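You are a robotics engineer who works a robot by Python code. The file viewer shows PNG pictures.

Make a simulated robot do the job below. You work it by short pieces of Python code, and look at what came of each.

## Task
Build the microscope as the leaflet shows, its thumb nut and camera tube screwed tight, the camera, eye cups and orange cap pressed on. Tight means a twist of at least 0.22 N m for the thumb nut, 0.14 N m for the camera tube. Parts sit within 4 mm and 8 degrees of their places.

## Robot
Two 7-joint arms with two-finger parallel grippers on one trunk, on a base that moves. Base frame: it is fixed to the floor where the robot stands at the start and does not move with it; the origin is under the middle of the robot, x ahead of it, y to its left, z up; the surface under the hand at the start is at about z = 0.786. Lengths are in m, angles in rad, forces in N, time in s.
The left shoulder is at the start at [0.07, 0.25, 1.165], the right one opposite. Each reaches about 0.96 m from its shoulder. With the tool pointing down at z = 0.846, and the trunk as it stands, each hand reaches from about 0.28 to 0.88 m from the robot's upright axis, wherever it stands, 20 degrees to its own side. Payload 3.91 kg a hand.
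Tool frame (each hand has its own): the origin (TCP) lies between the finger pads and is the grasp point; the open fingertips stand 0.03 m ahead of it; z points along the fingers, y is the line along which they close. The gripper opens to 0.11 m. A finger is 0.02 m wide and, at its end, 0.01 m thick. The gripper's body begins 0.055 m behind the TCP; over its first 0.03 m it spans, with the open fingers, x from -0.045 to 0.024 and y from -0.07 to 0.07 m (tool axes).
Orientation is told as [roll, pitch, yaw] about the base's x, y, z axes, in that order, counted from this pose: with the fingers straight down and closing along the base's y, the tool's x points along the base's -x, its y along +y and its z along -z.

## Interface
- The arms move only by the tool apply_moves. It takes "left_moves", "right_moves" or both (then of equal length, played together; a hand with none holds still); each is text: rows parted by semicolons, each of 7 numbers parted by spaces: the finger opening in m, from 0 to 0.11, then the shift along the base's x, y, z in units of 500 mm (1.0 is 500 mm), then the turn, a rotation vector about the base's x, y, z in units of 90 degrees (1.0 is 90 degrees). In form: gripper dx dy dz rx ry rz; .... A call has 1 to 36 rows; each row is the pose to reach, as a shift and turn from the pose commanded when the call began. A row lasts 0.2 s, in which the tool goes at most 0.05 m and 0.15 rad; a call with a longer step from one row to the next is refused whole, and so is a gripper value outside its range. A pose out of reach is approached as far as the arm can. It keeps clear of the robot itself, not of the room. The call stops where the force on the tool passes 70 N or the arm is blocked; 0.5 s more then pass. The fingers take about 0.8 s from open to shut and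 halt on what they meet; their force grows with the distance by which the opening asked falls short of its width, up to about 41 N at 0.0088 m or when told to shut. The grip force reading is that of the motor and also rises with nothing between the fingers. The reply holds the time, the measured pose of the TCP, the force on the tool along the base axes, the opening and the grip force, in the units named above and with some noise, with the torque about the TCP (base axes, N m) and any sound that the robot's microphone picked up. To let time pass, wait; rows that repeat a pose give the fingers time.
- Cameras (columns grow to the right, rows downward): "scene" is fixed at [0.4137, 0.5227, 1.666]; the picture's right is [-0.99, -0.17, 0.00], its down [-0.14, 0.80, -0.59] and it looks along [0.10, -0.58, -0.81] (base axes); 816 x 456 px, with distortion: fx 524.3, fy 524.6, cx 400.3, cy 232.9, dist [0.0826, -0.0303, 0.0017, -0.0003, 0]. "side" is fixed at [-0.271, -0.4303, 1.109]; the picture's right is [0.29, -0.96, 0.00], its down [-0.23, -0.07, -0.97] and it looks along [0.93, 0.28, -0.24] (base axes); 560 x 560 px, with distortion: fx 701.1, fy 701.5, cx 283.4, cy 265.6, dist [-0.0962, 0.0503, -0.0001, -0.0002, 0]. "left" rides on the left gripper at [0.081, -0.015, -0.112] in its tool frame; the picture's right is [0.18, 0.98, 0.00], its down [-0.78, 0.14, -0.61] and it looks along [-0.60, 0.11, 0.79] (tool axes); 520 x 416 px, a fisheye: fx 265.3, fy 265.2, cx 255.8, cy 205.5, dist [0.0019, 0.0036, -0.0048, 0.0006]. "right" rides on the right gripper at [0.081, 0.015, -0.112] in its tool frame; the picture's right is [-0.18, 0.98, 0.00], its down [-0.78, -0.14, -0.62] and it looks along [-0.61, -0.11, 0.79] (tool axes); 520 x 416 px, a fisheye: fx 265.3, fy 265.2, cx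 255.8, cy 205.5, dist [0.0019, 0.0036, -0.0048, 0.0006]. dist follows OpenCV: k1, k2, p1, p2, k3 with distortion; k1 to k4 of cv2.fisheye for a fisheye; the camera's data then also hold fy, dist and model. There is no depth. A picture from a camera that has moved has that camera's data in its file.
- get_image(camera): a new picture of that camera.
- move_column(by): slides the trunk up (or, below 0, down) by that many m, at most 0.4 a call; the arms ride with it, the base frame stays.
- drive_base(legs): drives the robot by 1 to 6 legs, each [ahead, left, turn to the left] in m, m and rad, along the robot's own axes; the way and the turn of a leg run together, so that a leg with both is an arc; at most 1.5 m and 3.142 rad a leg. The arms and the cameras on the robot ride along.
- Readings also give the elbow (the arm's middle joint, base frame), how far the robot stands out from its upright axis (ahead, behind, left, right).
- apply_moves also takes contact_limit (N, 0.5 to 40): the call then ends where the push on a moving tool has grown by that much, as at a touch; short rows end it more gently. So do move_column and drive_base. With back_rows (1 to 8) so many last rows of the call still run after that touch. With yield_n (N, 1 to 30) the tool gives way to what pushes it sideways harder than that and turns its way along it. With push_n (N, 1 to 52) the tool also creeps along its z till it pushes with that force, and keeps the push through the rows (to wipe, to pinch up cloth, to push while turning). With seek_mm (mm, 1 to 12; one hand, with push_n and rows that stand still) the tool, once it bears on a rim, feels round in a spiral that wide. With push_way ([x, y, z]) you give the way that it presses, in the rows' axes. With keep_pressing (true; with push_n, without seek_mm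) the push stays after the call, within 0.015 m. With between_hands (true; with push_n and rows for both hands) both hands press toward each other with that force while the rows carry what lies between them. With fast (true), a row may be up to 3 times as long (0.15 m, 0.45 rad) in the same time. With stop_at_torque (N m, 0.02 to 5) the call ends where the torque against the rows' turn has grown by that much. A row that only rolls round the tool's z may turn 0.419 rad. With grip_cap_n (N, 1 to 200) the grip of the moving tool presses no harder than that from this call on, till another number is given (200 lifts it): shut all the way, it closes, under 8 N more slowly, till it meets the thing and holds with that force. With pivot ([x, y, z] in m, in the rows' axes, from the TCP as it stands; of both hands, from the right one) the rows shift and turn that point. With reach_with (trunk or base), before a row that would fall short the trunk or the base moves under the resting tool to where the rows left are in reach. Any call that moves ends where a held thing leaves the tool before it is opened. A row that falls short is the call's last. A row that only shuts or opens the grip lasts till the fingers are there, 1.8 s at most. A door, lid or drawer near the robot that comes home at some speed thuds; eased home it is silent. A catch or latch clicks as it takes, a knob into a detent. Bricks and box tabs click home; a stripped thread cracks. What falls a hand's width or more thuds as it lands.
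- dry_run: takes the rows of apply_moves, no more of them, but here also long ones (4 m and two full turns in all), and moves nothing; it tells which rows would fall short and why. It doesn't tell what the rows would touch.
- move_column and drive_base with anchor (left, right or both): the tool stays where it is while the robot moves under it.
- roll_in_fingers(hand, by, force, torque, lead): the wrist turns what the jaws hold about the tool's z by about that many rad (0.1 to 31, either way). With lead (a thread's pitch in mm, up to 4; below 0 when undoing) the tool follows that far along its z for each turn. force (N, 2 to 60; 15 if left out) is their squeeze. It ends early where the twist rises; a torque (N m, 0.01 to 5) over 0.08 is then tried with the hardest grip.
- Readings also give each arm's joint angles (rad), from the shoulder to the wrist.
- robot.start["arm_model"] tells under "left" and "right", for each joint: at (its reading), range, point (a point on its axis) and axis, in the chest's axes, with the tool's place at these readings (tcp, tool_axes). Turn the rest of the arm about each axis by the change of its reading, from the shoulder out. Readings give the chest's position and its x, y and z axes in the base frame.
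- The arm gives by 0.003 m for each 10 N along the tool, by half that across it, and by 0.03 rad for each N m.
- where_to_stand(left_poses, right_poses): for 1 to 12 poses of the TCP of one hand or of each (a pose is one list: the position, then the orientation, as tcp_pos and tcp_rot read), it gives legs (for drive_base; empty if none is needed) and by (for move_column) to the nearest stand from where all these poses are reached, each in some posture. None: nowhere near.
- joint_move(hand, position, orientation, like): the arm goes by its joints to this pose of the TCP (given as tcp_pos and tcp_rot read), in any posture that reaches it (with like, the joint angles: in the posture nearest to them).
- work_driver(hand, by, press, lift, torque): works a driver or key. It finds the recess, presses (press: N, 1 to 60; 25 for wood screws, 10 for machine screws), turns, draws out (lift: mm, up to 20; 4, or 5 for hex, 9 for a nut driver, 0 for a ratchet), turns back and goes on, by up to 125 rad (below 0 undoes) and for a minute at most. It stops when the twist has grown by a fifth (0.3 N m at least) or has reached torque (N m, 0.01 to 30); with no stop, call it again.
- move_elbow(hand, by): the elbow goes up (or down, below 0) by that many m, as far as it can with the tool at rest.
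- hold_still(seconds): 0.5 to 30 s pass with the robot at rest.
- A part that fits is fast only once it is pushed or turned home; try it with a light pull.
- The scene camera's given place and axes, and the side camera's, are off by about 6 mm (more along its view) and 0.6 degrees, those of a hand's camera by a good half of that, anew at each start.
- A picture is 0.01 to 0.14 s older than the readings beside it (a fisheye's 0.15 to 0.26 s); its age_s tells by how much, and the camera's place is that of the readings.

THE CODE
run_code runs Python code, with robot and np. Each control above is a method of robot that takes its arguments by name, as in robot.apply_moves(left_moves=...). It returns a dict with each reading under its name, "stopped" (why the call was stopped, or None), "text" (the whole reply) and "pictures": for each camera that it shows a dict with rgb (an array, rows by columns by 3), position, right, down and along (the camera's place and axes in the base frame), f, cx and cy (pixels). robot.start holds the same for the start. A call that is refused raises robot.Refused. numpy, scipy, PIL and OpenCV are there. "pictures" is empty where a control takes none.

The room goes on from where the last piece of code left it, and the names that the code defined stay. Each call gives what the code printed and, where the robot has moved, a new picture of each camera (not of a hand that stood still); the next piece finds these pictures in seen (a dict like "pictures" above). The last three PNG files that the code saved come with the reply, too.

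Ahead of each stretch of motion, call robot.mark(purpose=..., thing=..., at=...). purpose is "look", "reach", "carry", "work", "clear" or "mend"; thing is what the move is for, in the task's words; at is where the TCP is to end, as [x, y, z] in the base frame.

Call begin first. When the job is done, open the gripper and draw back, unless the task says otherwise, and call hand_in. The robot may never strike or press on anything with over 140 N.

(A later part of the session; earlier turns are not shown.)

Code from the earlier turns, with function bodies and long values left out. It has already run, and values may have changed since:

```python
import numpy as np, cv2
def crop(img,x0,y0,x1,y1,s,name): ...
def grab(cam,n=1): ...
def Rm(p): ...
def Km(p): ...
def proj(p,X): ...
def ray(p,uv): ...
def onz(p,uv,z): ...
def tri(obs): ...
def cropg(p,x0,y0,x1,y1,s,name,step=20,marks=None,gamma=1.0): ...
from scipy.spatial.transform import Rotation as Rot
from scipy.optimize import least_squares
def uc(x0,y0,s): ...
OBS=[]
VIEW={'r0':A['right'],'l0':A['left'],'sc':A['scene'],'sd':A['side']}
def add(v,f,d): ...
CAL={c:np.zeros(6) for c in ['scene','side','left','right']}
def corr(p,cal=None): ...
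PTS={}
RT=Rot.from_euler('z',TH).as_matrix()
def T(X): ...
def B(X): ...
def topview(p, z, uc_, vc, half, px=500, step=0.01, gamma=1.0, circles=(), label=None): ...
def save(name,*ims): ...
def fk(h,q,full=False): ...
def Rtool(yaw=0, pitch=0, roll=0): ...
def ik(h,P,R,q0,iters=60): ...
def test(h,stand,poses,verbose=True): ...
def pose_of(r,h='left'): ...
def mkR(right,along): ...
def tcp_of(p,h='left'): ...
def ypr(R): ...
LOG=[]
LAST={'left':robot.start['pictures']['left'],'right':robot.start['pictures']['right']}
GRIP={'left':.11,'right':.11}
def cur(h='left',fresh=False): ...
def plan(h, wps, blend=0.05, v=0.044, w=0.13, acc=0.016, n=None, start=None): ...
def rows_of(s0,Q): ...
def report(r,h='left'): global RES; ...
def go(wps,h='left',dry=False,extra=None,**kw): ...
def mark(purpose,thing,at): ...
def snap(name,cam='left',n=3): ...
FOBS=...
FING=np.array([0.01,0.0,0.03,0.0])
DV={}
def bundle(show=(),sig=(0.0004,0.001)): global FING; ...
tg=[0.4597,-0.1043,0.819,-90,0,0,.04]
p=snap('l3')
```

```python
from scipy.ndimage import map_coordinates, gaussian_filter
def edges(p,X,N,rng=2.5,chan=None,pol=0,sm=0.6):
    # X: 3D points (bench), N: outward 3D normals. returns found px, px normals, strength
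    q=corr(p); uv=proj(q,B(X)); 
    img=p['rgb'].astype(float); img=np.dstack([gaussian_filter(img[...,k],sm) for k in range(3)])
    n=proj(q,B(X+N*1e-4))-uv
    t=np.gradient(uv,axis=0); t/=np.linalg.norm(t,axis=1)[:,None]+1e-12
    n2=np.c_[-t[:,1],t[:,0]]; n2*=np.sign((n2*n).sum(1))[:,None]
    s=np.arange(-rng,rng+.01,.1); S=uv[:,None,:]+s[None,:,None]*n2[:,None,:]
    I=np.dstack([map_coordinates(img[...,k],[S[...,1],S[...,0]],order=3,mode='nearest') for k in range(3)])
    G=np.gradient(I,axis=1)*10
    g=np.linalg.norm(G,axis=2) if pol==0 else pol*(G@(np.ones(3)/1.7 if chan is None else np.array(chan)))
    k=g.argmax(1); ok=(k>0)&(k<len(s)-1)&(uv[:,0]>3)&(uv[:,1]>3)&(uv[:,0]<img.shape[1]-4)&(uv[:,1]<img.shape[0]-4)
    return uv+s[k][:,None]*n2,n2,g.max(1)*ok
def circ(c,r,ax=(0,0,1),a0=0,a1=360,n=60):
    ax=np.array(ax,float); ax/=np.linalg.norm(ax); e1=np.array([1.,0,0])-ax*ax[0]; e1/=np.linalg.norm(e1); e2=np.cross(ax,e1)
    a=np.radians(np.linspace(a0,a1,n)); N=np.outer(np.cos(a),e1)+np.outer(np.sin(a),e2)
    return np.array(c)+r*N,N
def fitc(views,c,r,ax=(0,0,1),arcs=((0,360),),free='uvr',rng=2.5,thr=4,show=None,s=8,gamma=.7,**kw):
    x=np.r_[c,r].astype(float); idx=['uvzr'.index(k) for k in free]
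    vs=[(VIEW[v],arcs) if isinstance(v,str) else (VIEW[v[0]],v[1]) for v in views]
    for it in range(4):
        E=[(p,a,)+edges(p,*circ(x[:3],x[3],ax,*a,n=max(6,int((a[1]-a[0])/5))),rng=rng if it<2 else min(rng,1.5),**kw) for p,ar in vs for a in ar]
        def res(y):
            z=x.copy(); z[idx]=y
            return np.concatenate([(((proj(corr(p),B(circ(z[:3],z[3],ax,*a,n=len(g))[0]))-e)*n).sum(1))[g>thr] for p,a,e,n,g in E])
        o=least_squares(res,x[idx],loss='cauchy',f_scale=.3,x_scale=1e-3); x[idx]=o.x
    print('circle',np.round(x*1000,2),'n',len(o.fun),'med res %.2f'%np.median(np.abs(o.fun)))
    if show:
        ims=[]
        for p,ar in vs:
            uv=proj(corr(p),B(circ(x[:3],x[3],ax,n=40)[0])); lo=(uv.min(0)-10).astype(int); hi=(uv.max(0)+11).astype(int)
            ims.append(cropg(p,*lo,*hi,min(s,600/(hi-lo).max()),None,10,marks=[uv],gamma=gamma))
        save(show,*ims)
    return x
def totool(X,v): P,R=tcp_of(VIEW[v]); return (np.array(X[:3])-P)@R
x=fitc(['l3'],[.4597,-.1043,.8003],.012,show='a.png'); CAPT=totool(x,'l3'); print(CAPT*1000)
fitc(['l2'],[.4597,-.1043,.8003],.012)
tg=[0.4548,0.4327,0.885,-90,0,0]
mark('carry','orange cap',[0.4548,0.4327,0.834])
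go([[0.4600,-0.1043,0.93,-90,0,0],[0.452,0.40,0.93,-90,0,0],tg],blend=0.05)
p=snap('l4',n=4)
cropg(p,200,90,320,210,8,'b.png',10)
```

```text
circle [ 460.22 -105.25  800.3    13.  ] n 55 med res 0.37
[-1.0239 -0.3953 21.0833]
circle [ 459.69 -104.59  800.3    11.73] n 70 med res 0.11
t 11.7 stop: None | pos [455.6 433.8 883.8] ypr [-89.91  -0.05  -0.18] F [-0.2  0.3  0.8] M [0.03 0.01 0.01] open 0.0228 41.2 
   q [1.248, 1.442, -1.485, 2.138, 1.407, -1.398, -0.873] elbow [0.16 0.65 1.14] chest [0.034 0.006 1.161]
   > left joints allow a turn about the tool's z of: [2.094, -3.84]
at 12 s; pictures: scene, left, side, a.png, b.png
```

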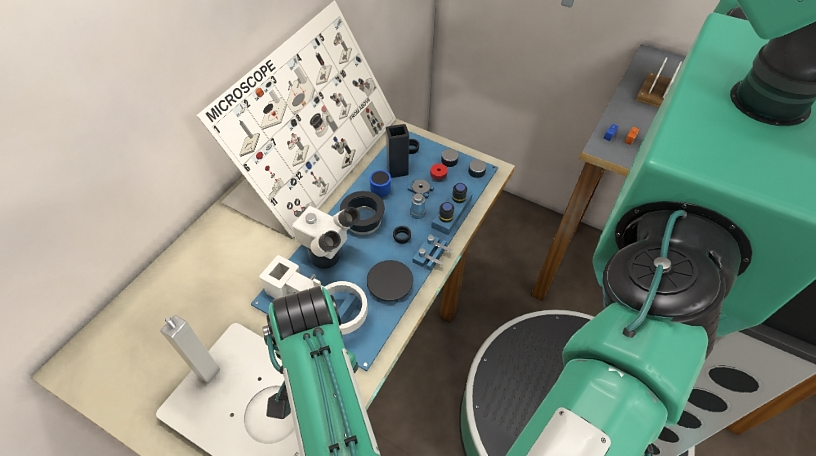

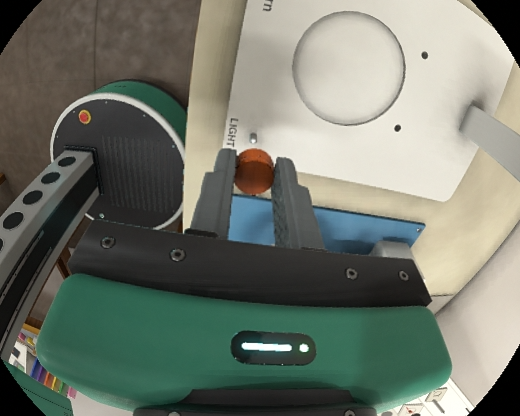

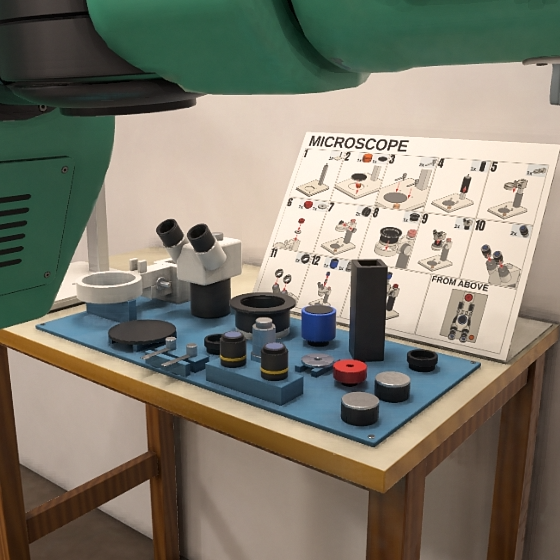

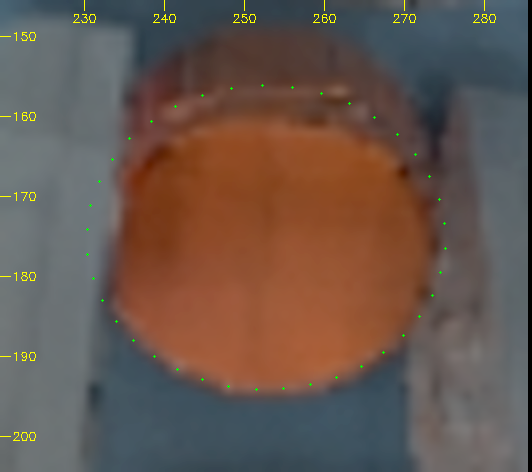

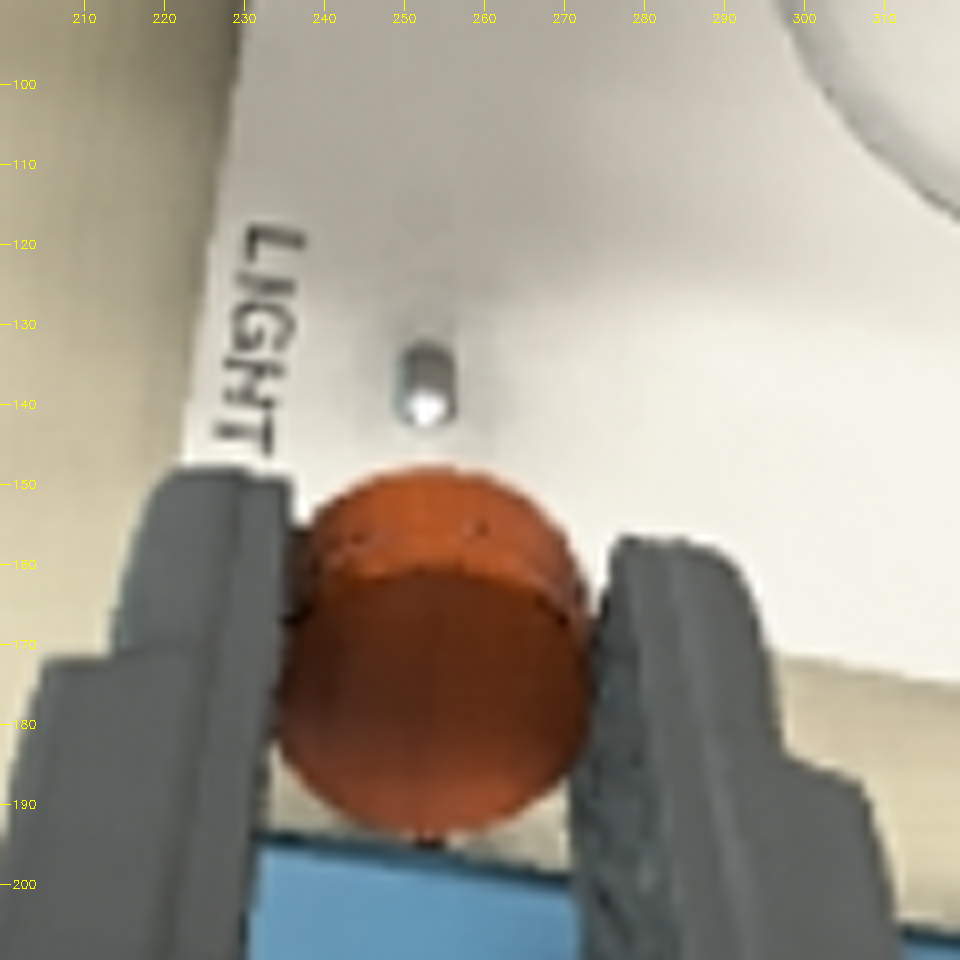

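```python
def tp(v,Xt): P,R=tcp_of(VIEW[v]); return P+R@np.array(Xt)
c=tp('l4',[0,0,.0211])
x=fitc(['l4'],c,.0117,arcs=((-30,150),(200,330)),rng=1.5,show='a.png'); CAPT=totool(x,'l4'); print(CAPT*1000)
def blob(v,uv,rad=6,dark=True):
    g=VIEW[v]['rgb'].astype(float).mean(2); u,w=uv
    for i in range(3):
        Y,X=np.mgrid[int(w)-rad-2:int(w)+rad+4,int(u)-rad-2:int(u)+rad+4]; a=g[Y,X]*(-1 if dark else 1); d=np.hypot(X-u,Y-w)
        bg=np.median(a[(d>rad)&(d<rad+2)]); m=np.clip((a-bg)/(a[d<rad].max()-bg),0,.6); m=np.where((m>.2)&(d<=rad),m,0)
        u,w=(X*m).sum()/m.sum(),(Y*m).sum()/m.sum()
    return np.array([u,w])
for n in('h1','h2'):
    u=blob('l4',proj(corr(VIEW['l4']),PTS[n])[0]); print(n,u,u-proj(corr(VIEW['l4']),PTS[n])[0]); OBS.append(('l4',n,u))
add('l4',uc(200,90,8),dict(peg=(426,405)))
print(proj(corr(VIEW['l4']),[PTS['peg'],PTS['sD']]),uc(200,90,8)(426,405))
cropg(VIEW['l4'],280,0,520,260,4,'b.png',10)
```

```text
circle [455.48 432.23 862.69  12.1 ] n 46 med res 0.22
[-1.6305 -0.0444 21.0988]
h1 [397.1321 127.7536] [-0.6538  2.0875]
h2 [424.2605  54.7834] [-0.6495  2.0457]
[[252.9307 137.9357]
 [419.1166 228.302 ]] [252.8125 140.1875]
at 12 s; pictures: a.png, b.png
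```

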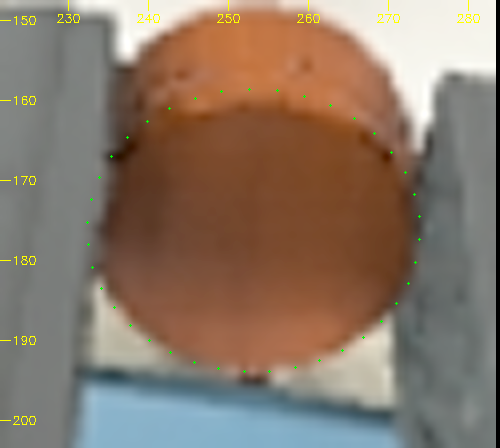

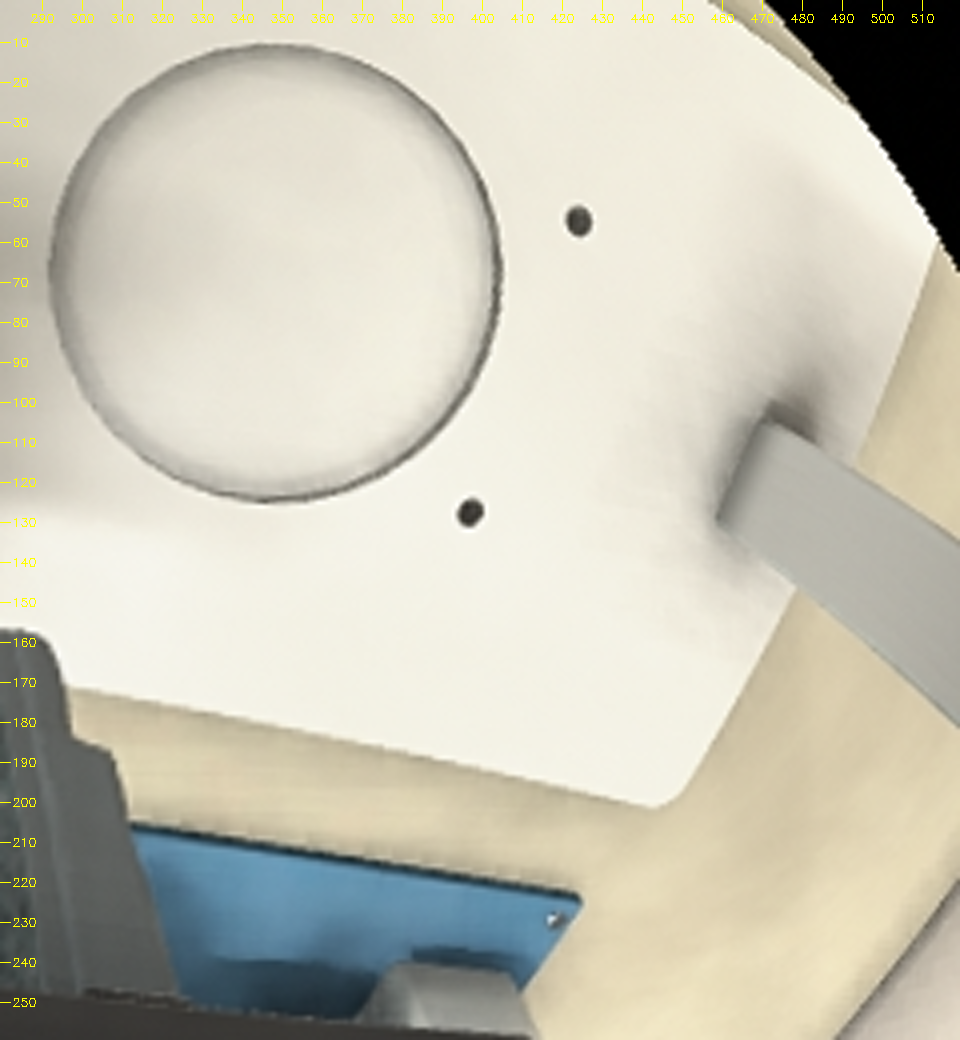

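```python
add('l4',uc(280,0,4),dict(sD=(555,918)))
def addc(v,name,r,**kw):
    x=fitc([v],T(PTS[name]),r,**kw); OBS[:]=[o for o in OBS if not(o[0]==v and o[1]==name)]
    OBS.append((v,name,proj(corr(VIEW[v]),B(x[:3]))[0])); return x
PTS['recess']=B([.5175,.502,.7983])
for v in('l0','l1','l4'): addc(v,'recess',.0455,pol=1,thr=2,rng=3)
x=fitc(['sc2'],T(PTS['recess']),.0455,pol=1,thr=2,rng=2); OBS.append(('sc','recess',proj(corr(VIEW['sc']),B(x[:3]))[0]))
addc('l3','ep1',.009,rng=3); addc('l2','ep1',.009); addc('l3','nut',.0032,rng=2.5); addc('l3','washer',.02,arcs=((-120,120),)); addc('l2','washer',.02,arcs=((-120,120),))
bundle(('h1','h2','peg','recess','sD','ep1','nut','washer','stud'))
p=corr(VIEW['l4'])
for v in ('l4','l3'):
    p=corr(VIEW[v]); z=tp(v,[0,0,.0211])[2]
    print(v,[np.round(totool(T(onz(p,uv,z+dz)),v)*1000,1) for uv,dz in (((253,160.7),0),((252.3,193.8 if v=='l4' else 194.5),0),((254,147.7),-.015))])
print(T(onz(corr(VIEW['l4']),(252.8,140.2),PTS['peg'][2])),T(onz(corr(VIEW['l4']),(252.8,131.7),PTS['h1'][2])))
```

```text
circle [515.44 501.2  798.3   45.84] n 72 med res 0.10
circle [517.   502.47 798.3   45.76] n 72 med res 0.01
circle [516.92 500.46 798.3   45.64] n 72 med res 0.11
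circle [517.01 502.35 798.3   45.93] n 72 med res 0.10
circle [457.32 -53.47 841.46   9.6 ] n 72 med res 0.11
circle [457.74 -51.9  841.46   9.45] n 72 med res 0.11
circle [ 532.97 -103.81  807.23    4.4 ] n 72 med res 0.15
circle [547.99 -48.22 797.63  19.65] n 48 med res 0.10
circle [547.5  -46.78 797.63  19.5 ] n 48 med res 0.10
scene [ 2.5 -4.2  1.2] [-0.06  0.15  0.03]
side [-1.1  2.7  3.2] [-0.17 -0.08 -0.18]
left [0.5 0.6 2.8] [-0.1   0.27 -0.04]
right [ 0.7  3.1 -7.8] [ 0.07 -0.04  0.15]
fing [ 9.7454  1.0709 30.3132 -0.    ] cost 46.842637196284926
  r0 [ 2.6 -0.3 -1.2] [ 0.16 -0.32 -0.16]
  l0 [-0.5  0.8 -0.2] [-0.09  0.04 -0.07]
  l1 [-0.3 -0.3  0. ] [ 0.03 -0.04  0.01]
  r1 [-0.   0.1  0. ] [0.   0.   0.02]
  l2 [-0.2  0.4 -0. ] [-0.04  0.02 -0.  ]
  l3 [ 0.4 -1.1  0.1] [ 0.02  0.   -0.02]
  l4 [ 0.  -0.2 -0.2] [0.01 0.01 0.01]
ep1 [457.6 -52.2 841.8] [('l3', (0.1, 0.0)), ('l2', (-0.2, -0.1))]
h1 [572.2 467.2 799. ] [('l0', (0.0, 0.1)), ('l1', (0.1, 0.0)), ('l4', (-0.0, -0.0))]
h2 [572.4 534.7 799. ] [('l0', (0.2, -0.1)), ('l1', (0.0, 0.1)), ('l4', (0.0, 0.0))]
nut [ 532.3 -101.9  807.8] [('l2', (-0.0, 0.1)), ('l3', (0.0, -0.1))]
peg [454.9 431.5 807.6] [('l0', (-0.2, 0.1)), ('l4', (-0.0, -0.1))]
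recess [516.7 501.  799. ] [('l0', (-0.1, 0.1)), ('l1', (-0.0, -0.1)), ('l4', (0.0, -0.0))]
sD [678.2 353.2 785.6] [('l0', (0.2, -0.1)), ('l1', (-0.1, 0.1)), ('l4', (0.1, 0.1))]
stud [650.6 501.  999.2] [('l1', (-0.2, -0.0))]
washer [547.2 -47.  798.2] [('l3', (-0.1, -0.1)), ('l2', (-0.0, -0.1))]
[(-0.2, 0.1), (-0.2, -0.1), (0.2, 0.3), (0.3, -0.0), (0.0, -0.0), (-0.2, -0.0), (0.3, 0.2), (0.1, 0.0), (-0.2, 0.8), (0.1, -0.2)]
l4 [array([ 9. , -2. , 21.1]), array([-13.6,   1.6,  21.1]), array([10. , -1.7, 36.1])]
l3 [array([ 9., -2., 21.]), array([-14.1,   1.7,  21.2]), array([10. , -1.7, 36. ])]
[0.455  0.4311 0.8076] [0.4543 0.4346 0.799 ]
at 12 s; pictures: none, as the robot has not moved
```

```python
def fkpose(r,h='left'):
    p,R=fk(h,r[h+'_joint angles']); C=np.array(r['chest axes']).T
    return T(np.array(r['chest position'])+C@p),RT.T@C@R
for r,v in zip([robot.start]+LOG,['l0','l1','l2','l3','l4']):
    P,R=pose_of(r); Pc,Rc=tcp_of(VIEW[v]); Pf,Rf=fkpose(r)
    print(v,'read',np.round(T(P)*1000,1),np.round(ypr(RT.T@R),2),'cam',np.round(Pc*1000,1),np.round(ypr(Rc),2),'fk',np.round(Pf*1000,1),np.round(ypr(Rf),2),r['chest position'],r['chest axes'][2],r['robot x, y, heading'])
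print(LOG[-1]['text'])
```

```text
l0 read [ 484.5  485.5 1039.6] [20.64  0.06  0.  ] cam [ 483.2  485.9 1038.7] [20.6  -0.02  0.02] fk [ 480.2  485.  1042.1] [20.55  0.17 -0.02] [0.0043, -0.0001, 1.1652] [0.0038, -0.0001, 1.0] [0.0025, 0.0015, -0.004]
l1 read [ 651.7  299.6 1040.1] [ 0.64 -0.11  0.  ] cam [ 652.7  298.2 1040.8] [ 0.64 -0.06 -0.02] fk [ 647.8  298.6 1041.6] [0.71 0.22 0.02] [0.0353, -0.0064, 1.1635] [0.0033, -0.0007, 1.0] [0.033, -0.0072, -0.348]
l2 read [ 456.  -105.   867.8] [-89.94   0.     0.06] cam [ 455.5 -105.4  868.8] [-89.93  -0.05  -0.04] fk [ 450.8 -106.1  870.2] [-89.96   0.01   0.25] [0.0334, -0.0085, 1.165] [0.0021, -0.0029, 1.0] [0.033, -0.0072, -0.346]
l3 read [ 461.1 -104.2  819.6] [-89.94   0.23   0.06] cam [ 460.6 -104.1  821.4] [-89.84   0.32   0.1 ] fk [ 457.7 -103.1  823. ] [-89.86   0.17   0.31] [0.0341, -0.0081, 1.1669] [0.0022, -0.0029, 1.0] [0.033, -0.0072, -0.346]
l4 read [455.3 434.6 882.3] [-89.83   0.    -0.23] cam [455.6 433.8 883.8] [-89.91  -0.05  -0.18] fk [451.6 433.9 883.6] [-89.94  -0.13   0.07] [0.0335, -0.0063, 1.161] [0.0021, -0.0008, 1.0] [0.033, -0.0072, -0.346]
time: 11.7
left_tcp_pos: [0.579, 0.2468, 0.8823]
left_tcp_rot: [-0.004, 0.0, -1.927]
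left_force: [-0.1, 0.4, 0.8]
left_ft_torque: [0.03, 0.0, 0.01]
left_opening: 0.0228
left_finger_force: 41.2
left_joint angles: [1.248, 1.442, -1.485, 2.138, 1.407, -1.398, -0.873]
left_elbow: [0.3791, 0.5527, 1.1402]
right_tcp_pos: [0.2397, -0.5248, 1.1309]
right_tcp_rot: [0.001, 0.003, -0.356]
right_force: [0.2, 0.3, -0.4]
right_ft_torque: [-0.01, 0.0, 0.01]
right_opening: 0.11
right_finger_force: 0.0
right_joint angles: [1.656, 1.494, -1.15, 2.218, 1.901, -1.962, 0.801]
right_elbow: [-0.0775, -0.6544, 1.1784]
left joints allow a turn about the tool's z of: [2.094, -3.84]
trunk travel left (down, up): [-0.6, 0.34]
robot x, y, heading: [0.033, -0.0072, -0.346]
stands out: [0.486, 0.29, 0.718, 0.722]
chest position: [0.0335, -0.0063, 1.161]
chest axes: [[0.9403, -0.3404, -0.0022], [0.3404, 0.9403, 0.0], [0.0021, -0.0008, 1.0]]
at 12 s; pictures: none, as the robot has not moved
```

```python
_corr=corr
def corr(p,cal=None):
    if cal is None:
        cal=CAL[p['cam']]+DV.get(p.get('name'),0)
    return _corr(p,cal)
for k in VIEW: VIEW[k]['name']=k
def snap(name,cam='left',n=3):
    p=grab(cam,n); p['cam']=cam; p['name']=name; p['grip']=RES.get(cam+'_opening'); VIEW[name]=p
    if cam=='left':   # start from the mean of the two pose readings
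        d=(np.array(RES['left_tcp_pos'])-B(tcp_of(p)[0]))/2; PRI[name]=Rm(p)@d; DV[name]=np.r_[PRI[name],0,0,0]
        setpose(name)
    return p
PRI={}
def true(v):
    p=VIEW[v]; P,R=tcp_of(p); q=corr(p); q0=_corr(p,CAL[p['cam']])
    dR=RT.T@Rm(q).T@Rm(q0)@RT
    return T(q['position'])+dR@(P-T(q0['position'])),dR@R
EST={}
def setpose(v): P,R=true(v); EST['left']=np.r_[P,ypr(R)]; return EST['left']
def totool(X,v): P,R=true(v); return (np.array(X[:3])-P)@R
def tp(v,Xt): P,R=true(v); return P+R@np.array(Xt)
def cur(h='left',fresh=False):
    if fresh or h not in EST:
        LAST[h]=robot.get_image(camera=h)['pictures'][h]; P,R=tcp_of(LAST[h],h); P2,R2=pose_of(RES,h)
        EST[h]=np.r_[(P+T(P2))/2,ypr(Rot.from_matrix([R,RT.T@R2]).mean().as_matrix())]
    return EST[h]
def report(r,h='left'):
    global RES
    RES=r; LOG.append(r); c=cur(h,True)
    print('t %.1f'%r['time'],'stop:',r['stopped'],'| pos',np.round(c[:3]*1000,1),'ypr',np.round(c[3:],2),'F',np.round(T(r[h+'_force']),1),'M',np.round(T(r[h+'_ft_torque']),2),'open',r[h+'_opening'],r[h+'_finger_force'],'\n   q',r[h+'_joint angles'],'elbow',np.round(T(r[h+'_elbow']),2),'chest z',r['chest position'][2])
    known=('time','left_','right_','trunk','robot x','stands','chest','right joints','left joints')
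    for l in r['text'].split('\n'):
        if not l.startswith(known): print('   >',l)
    return r
def localize(v,obs):
    # obs: list of (bench point, pixel); refines this view's pose
    p=VIEW[v]; X=B([o[0] for o in obs]); U=np.array([o[1] for o in obs]); pr=np.r_[PRI.get(v,np.zeros(3)),0,0,0]
    f=lambda d:np.r_[((proj(_corr(p,CAL['left']+d),X)-U)/.2).ravel(),(d-pr)/np.repeat([.0006,.001],3)]
    o=least_squares(f,pr,x_scale=1e-3,loss='soft_l1'); DV[v]=o.x
    e=setpose(v); print('loc',v,np.round(e[:3]*1000,1),np.round(e[3:],2),'res',np.round(o.fun[:-6]*.2,1))
def loc_base(v,which=('h1','h2','recess'),arcs=((0,360),)):
    ob=[]
    for n in which:
        if n=='recess': x=fitc([v],T(PTS[n]),.0457,pol=1,thr=2,rng=3,arcs=arcs); u=proj(corr(VIEW[v]),B(x[:3]))[0]
        else: u=blob(v,proj(corr(VIEW[v]),PTS[n])[0],rad=7)
        ob.append((T(PTS[n]),u)); OBS.append((v,n,u))
    localize(v,ob)
print(np.round(setpose('l3'),4),np.round(totool(T(PTS['orange']),'l3')*1000,1)); print(setpose('l4'))
go([[0.4550,0.4329,0.8455,-90,0,0]],acc=0.01)
snap('l5'); loc_base('l5')
cropg(VIEW['l5'],200,90,320,210,6,'a.png',10,marks=[proj(corr(VIEW['l5']),PTS['peg'])])
print('peg in tool',totool(T(PTS['peg']),'l5')*1000)
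```

```text
[  0.4608  -0.1033   0.8206 -89.8246   0.2974   0.0871] [-1.2 -1.4 19.9]
[  0.4556   0.4341   0.8838 -89.9043  -0.0566  -0.1675]
t 12.9 stop: None | pos [456.5 433.4 845.8] ypr [-90.49  -0.42   0.17] F [-0.7 -0.2 -0.6] M [-0.01 -0.04  0.  ] open 0.0228 40.5 
   q [1.178, 1.414, -1.527, 2.108, 1.33, -1.312, -0.864] elbow [0.17 0.65 1.14] chest z 1.1659
circle [517.08 502.54 798.98  45.31] n 72 med res 0.10
loc l5 [455.8 431.9 846.5] [-90.52  -0.41   0.21] res [ 0.   0.1 -0.  -0.3 -0.   0.1]
peg in tool [-0.751  -1.0013 38.8762]
at 13 s; pictures: scene, left, side, a.png
```

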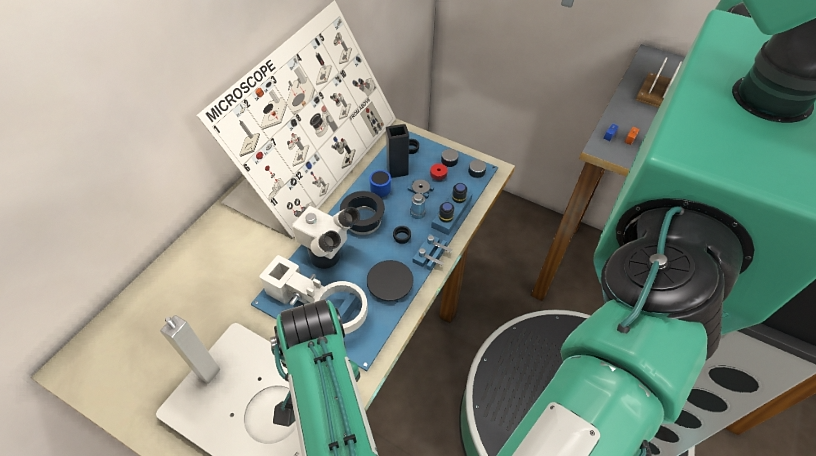

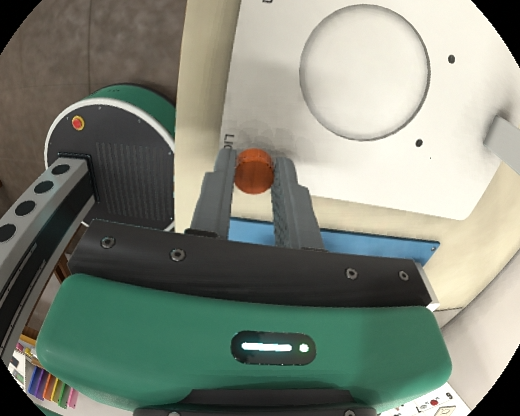

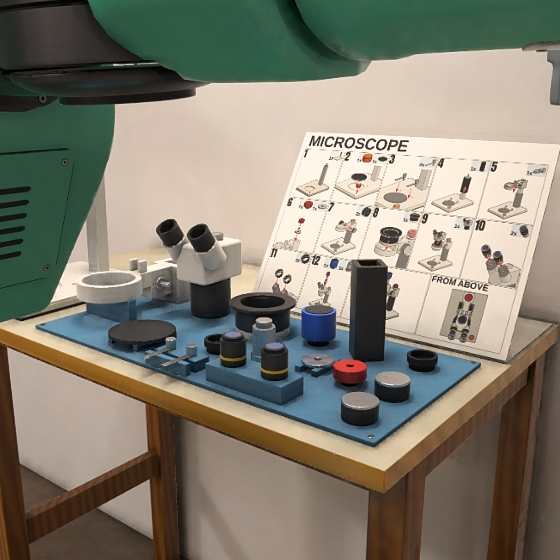

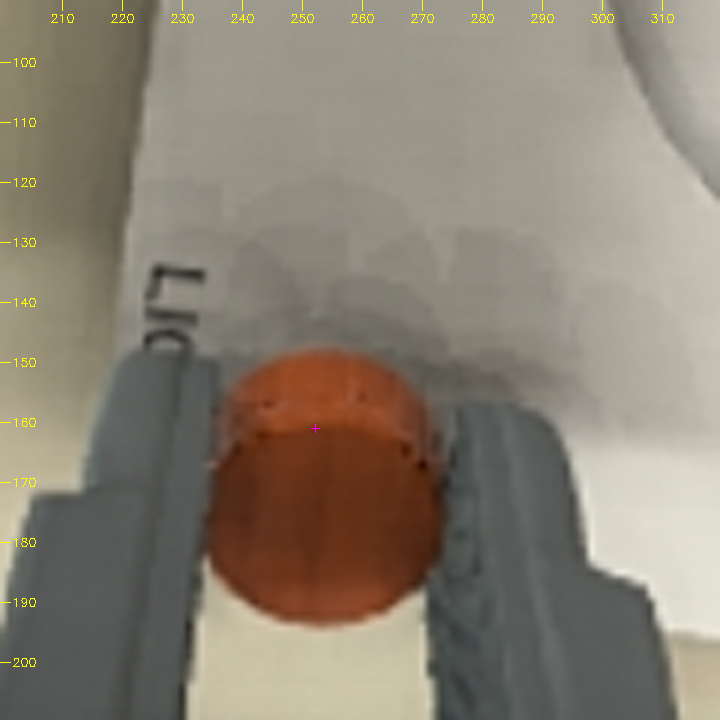

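```python
def rel(d=(0,0,0),dr=(0,0,0),grip=None):
    c=cur().copy(); c[:3]+=d; c[3:]+=dr
    return np.r_[c,GRIP['left'] if grip is None else grip]
def still(n=2,h='left'): return '; '.join(['%.4f 0 0 0 0 0 0'%GRIP[h]]*n)
def press(n=30,seek=3,rows=2,way=None,**kw):
    if seek: kw['seek_mm']=seek
    if way is not None: kw['push_way']=[float(x) for x in B(way)]
    return report(robot.apply_moves(left_moves=still(rows),push_n=n,**kw))
mark('work','orange cap',[0.455,0.4328,0.834])
go([rel((-.0009,.0005,-.0025))])
r=press(30,3)
snap('l6'); loc_base('l6')
cropg(VIEW['l6'],200,90,320,210,6,'a.png',10)
```

```text
t 13.4 stop: None | pos [453.8 433.3 844.2] ypr [-90.46  -0.38   0.14] F [-0.  -0.5  0.6] M [-0.01  0.03 -0.02] open 0.0228 40.6 
   q [1.175, 1.415, -1.529, 2.11, 1.325, -1.307, -0.862] elbow [0.17 0.65 1.14] chest z 1.1659
t 21.5 stop: stopped in row 2 (left hand): it sank and bears again, or is held from two sides; the commanded pose is now the measured one | pos [454.4 434.7 831.9] ypr [-90.2    1.59  -0.21] F [-1.9 -1.5  1.3] M [-0.01 -0.03  0.06] open 0.0228 40.8 
   q [1.138, 1.414, -1.515, 2.082, 1.347, -1.265, -0.892] elbow [0.17 0.65 1.13] chest z 1.1659
   > the left tool went since the first touch: [0.001, 0.001, -0.001]
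   > heard: snap
   > stopped in row 2 (left hand): it sank and bears again, or is held from two sides; the commanded pose is now the measured one
circle [515.59 503.06 798.98  45.37] n 69 med res 0.11
loc l6 [455.2 432.7 832.4] [-90.24   1.65  -0.24] res [-0.  -0.  -0.1 -0.   0.1  0.1]
at 21 s; pictures: scene, left, side, a.png
```

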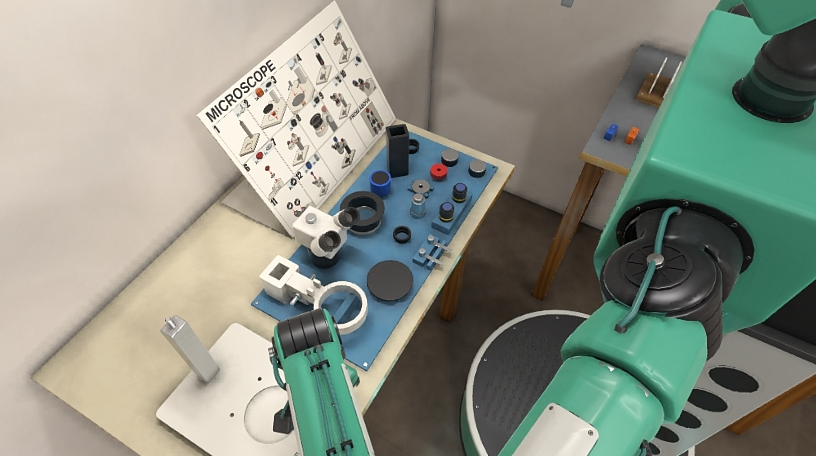

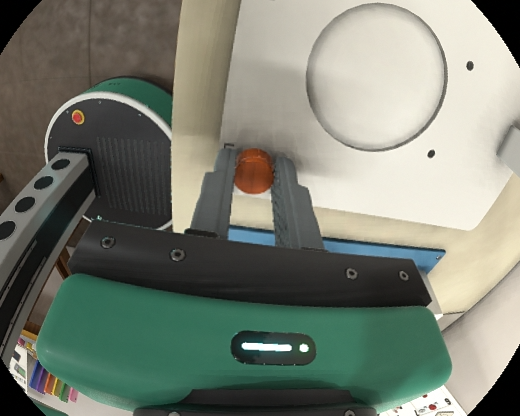

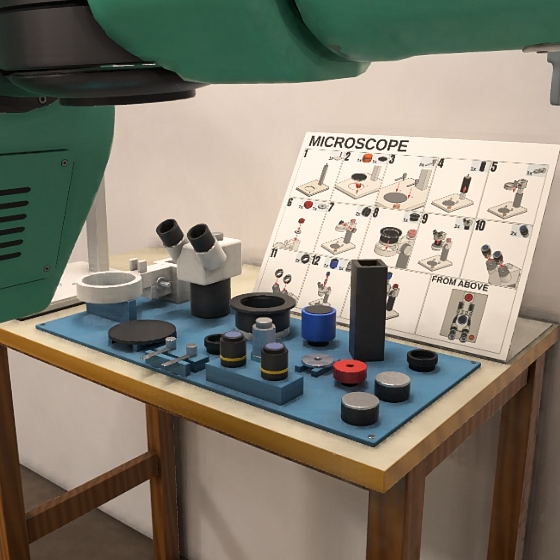

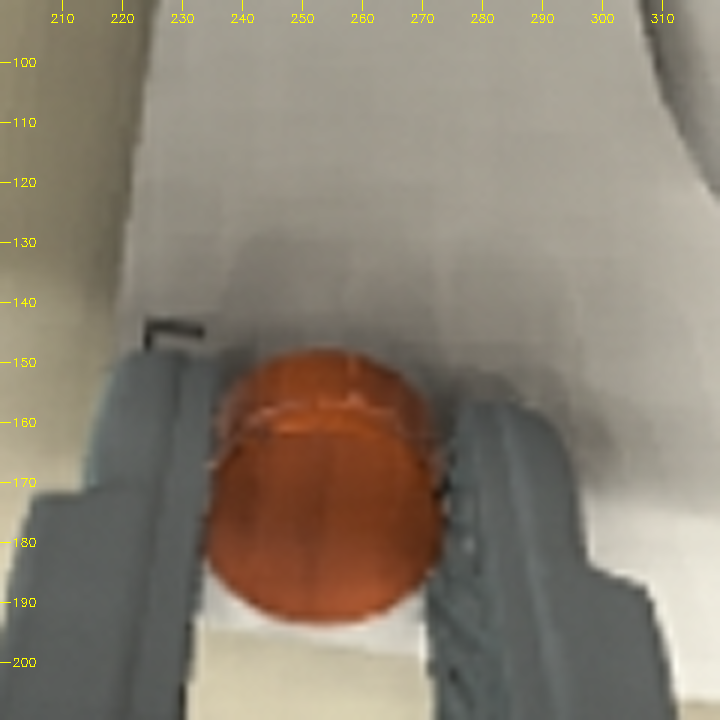

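```python
def pull(d=.0025,lim=4,way=(0,0,1)):
    return go([rel(np.array(way)*d)],contact_limit=lim)
pull()
snap('l7'); loc_base('l7')
add('l1',uc(90,0,6),dict(tR=(230,101),tL=(648,116))); add('sc',uc(260,110,5),dict(tR=(445,533),tL=(350,650))); add('sd',uc(0,140,5),dict(tL=(831,432),tR=(988,457)))
for n in('tR','tL'): X,e=tri([(corr(VIEW[v]),u) for v,m,u in OBS if m==n]); PTS[n]=X; print(n,T(X),e)
x=fitc(['sc',('sd',((-60,60),(120,240))),'r0'],T(PTS['plate']),.0445,free='uvzr',show='a.png')
sd=corr(VIEW['sd']); f=uc(0,140,5)
for q in[(668,1060),(690,1052),(668,1025),(545,1022),(884,985)]: print(q,T(onz(sd,f(*q),.7855)))
cropg(VIEW['sd'],100,310,190,365,12,'b.png',10,gamma=.6)
```

```text
t 22.4 stop: stopped in row 1 (left hand): the force on the tool changed by as much as was asked; the commanded pose now lies on the row's line, as far along as the tool got | pos [454.4 434.7 831.9] ypr [-90.29   1.71  -0.22] F [-0.6 -2.4 -1.2] M [ 0.01 -0.07 -0.01] open 0.0228 41.1 
   q [1.136, 1.415, -1.515, 2.082, 1.347, -1.264, -0.894] elbow [0.17 0.65 1.13] chest z 1.1662
   > stopped in row 1 (left hand): the force on the tool changed by as much as was asked; the commanded pose now lies on the row's line, as far along as the tool got
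circle [515.37 503.02 798.98  45.25] n 69 med res 0.11
loc l7 [455.1 432.8 832.8] [-90.29   1.71  -0.26] res [-0.  -0.  -0.  -0.   0.1  0.1]
tR [0.5731 0.1755 0.9223] [array([1.6, 1.9]), array([ 1.2, -0.8]), array([-0.7,  0. ])]
tL [0.5726 0.2366 0.9225] [array([0.8, 1.4]), array([ 0.8, -0.1]), array([-0.2, -0.1])]
circle [482.05 191.89 801.15  44.6 ] n 181 med res 0.19
(668, 1060) [0.4464 0.1694 0.7855]
(690, 1052) [0.4537 0.1694 0.7855]
(668, 1025) [0.4634 0.1893 0.7855]
(545, 1022) [0.4445 0.2165 0.7855]
(884, 985) [0.521  0.1677 0.7855]
at 22 s; pictures: scene, side, a.png, b.png
```

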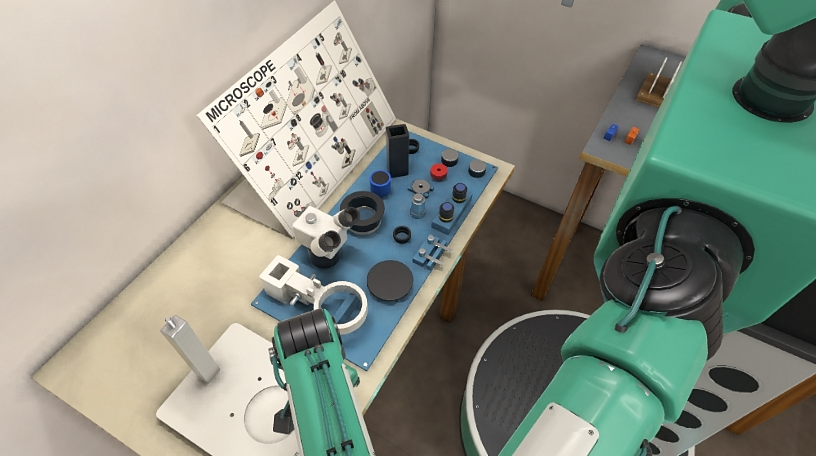

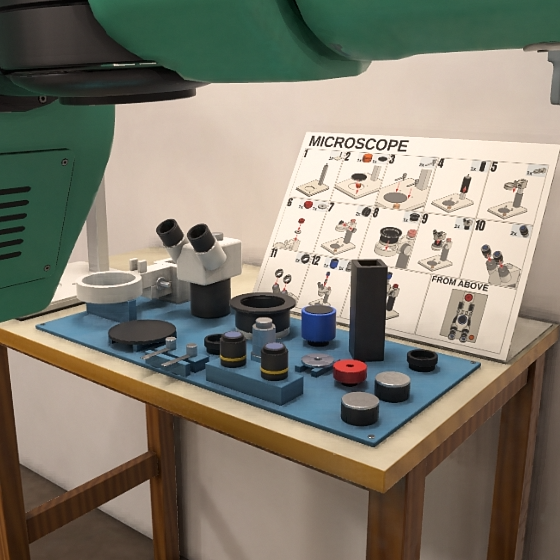

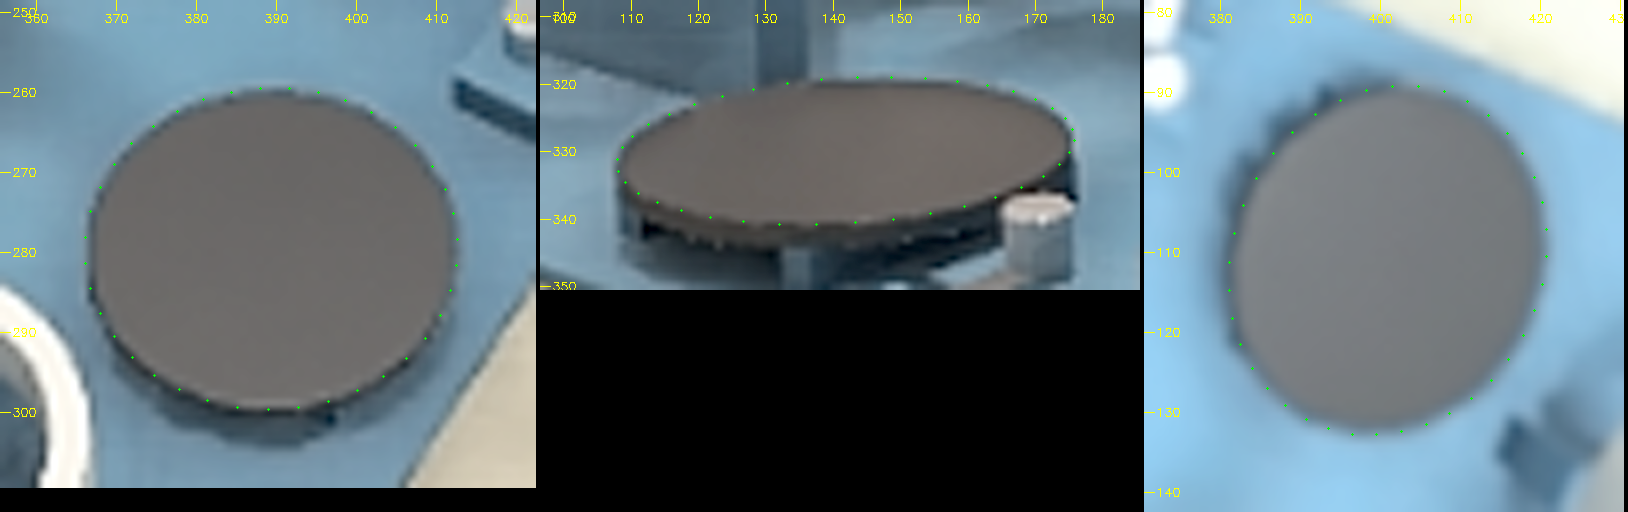

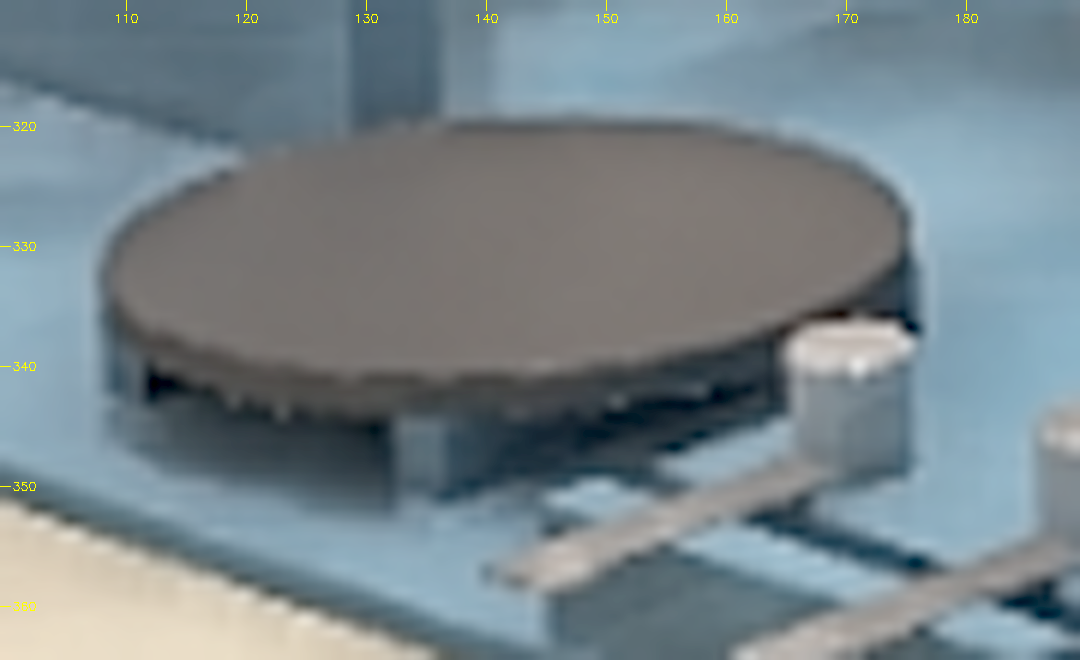

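```python
PTS['plate']=B(x[:3])
mark('clear','orange cap',[0.455,0.433,0.87])
c=cur().copy()
go([rel(grip=.04)],n=1)
mark('reach','stage plate',[0.482,0.192,0.827])
go([[c[0],c[1],0.92,-80,0,0,.05],[0.482,0.215,0.92,5,0,0,.106],[0.482,0.192,0.86,15,0,0,.106]],blend=.05)
snap('l8')
x=fitc(['l8'],T(PTS['plate']),.0446,show='a.png')
x=fitc(['l8','sc'],T(PTS['plate']),.0446,free='uvzr')
cropg(VIEW['l8'],20,0,500,260,3,'b.png',20)
```

```text
t 23.0 stop: None | pos [455.6 436.9 832.2] ypr [-90.28   1.71  -0.25] F [-0.8 -0.2  0.3] M [-0.01 -0.   -0.01] open 0.0398 0.0 
   q [1.138, 1.415, -1.513, 2.077, 1.351, -1.265, -0.899] elbow [0.17 0.65 1.13] chest z 1.1672
t 27.6 stop: None | pos [481.7 189.5 862. ] ypr [15.08 -0.14  0.06] F [-0.4  0.5 -0.7] M [ 0.01  0.   -0.01] open 0.1062 0.0 
   q [1.173, 0.826, -1.449, 2.149, 1.253, -1.571, 1.557] elbow [0.36 0.54 1.06] chest z 1.1672
circle [481.66 192.22 801.15  44.62] n 72 med res 0.19
circle [481.4  192.06 801.91  44.44] n 144 med res 0.20
at 28 s; pictures: scene, left, side, a.png, b.png
```

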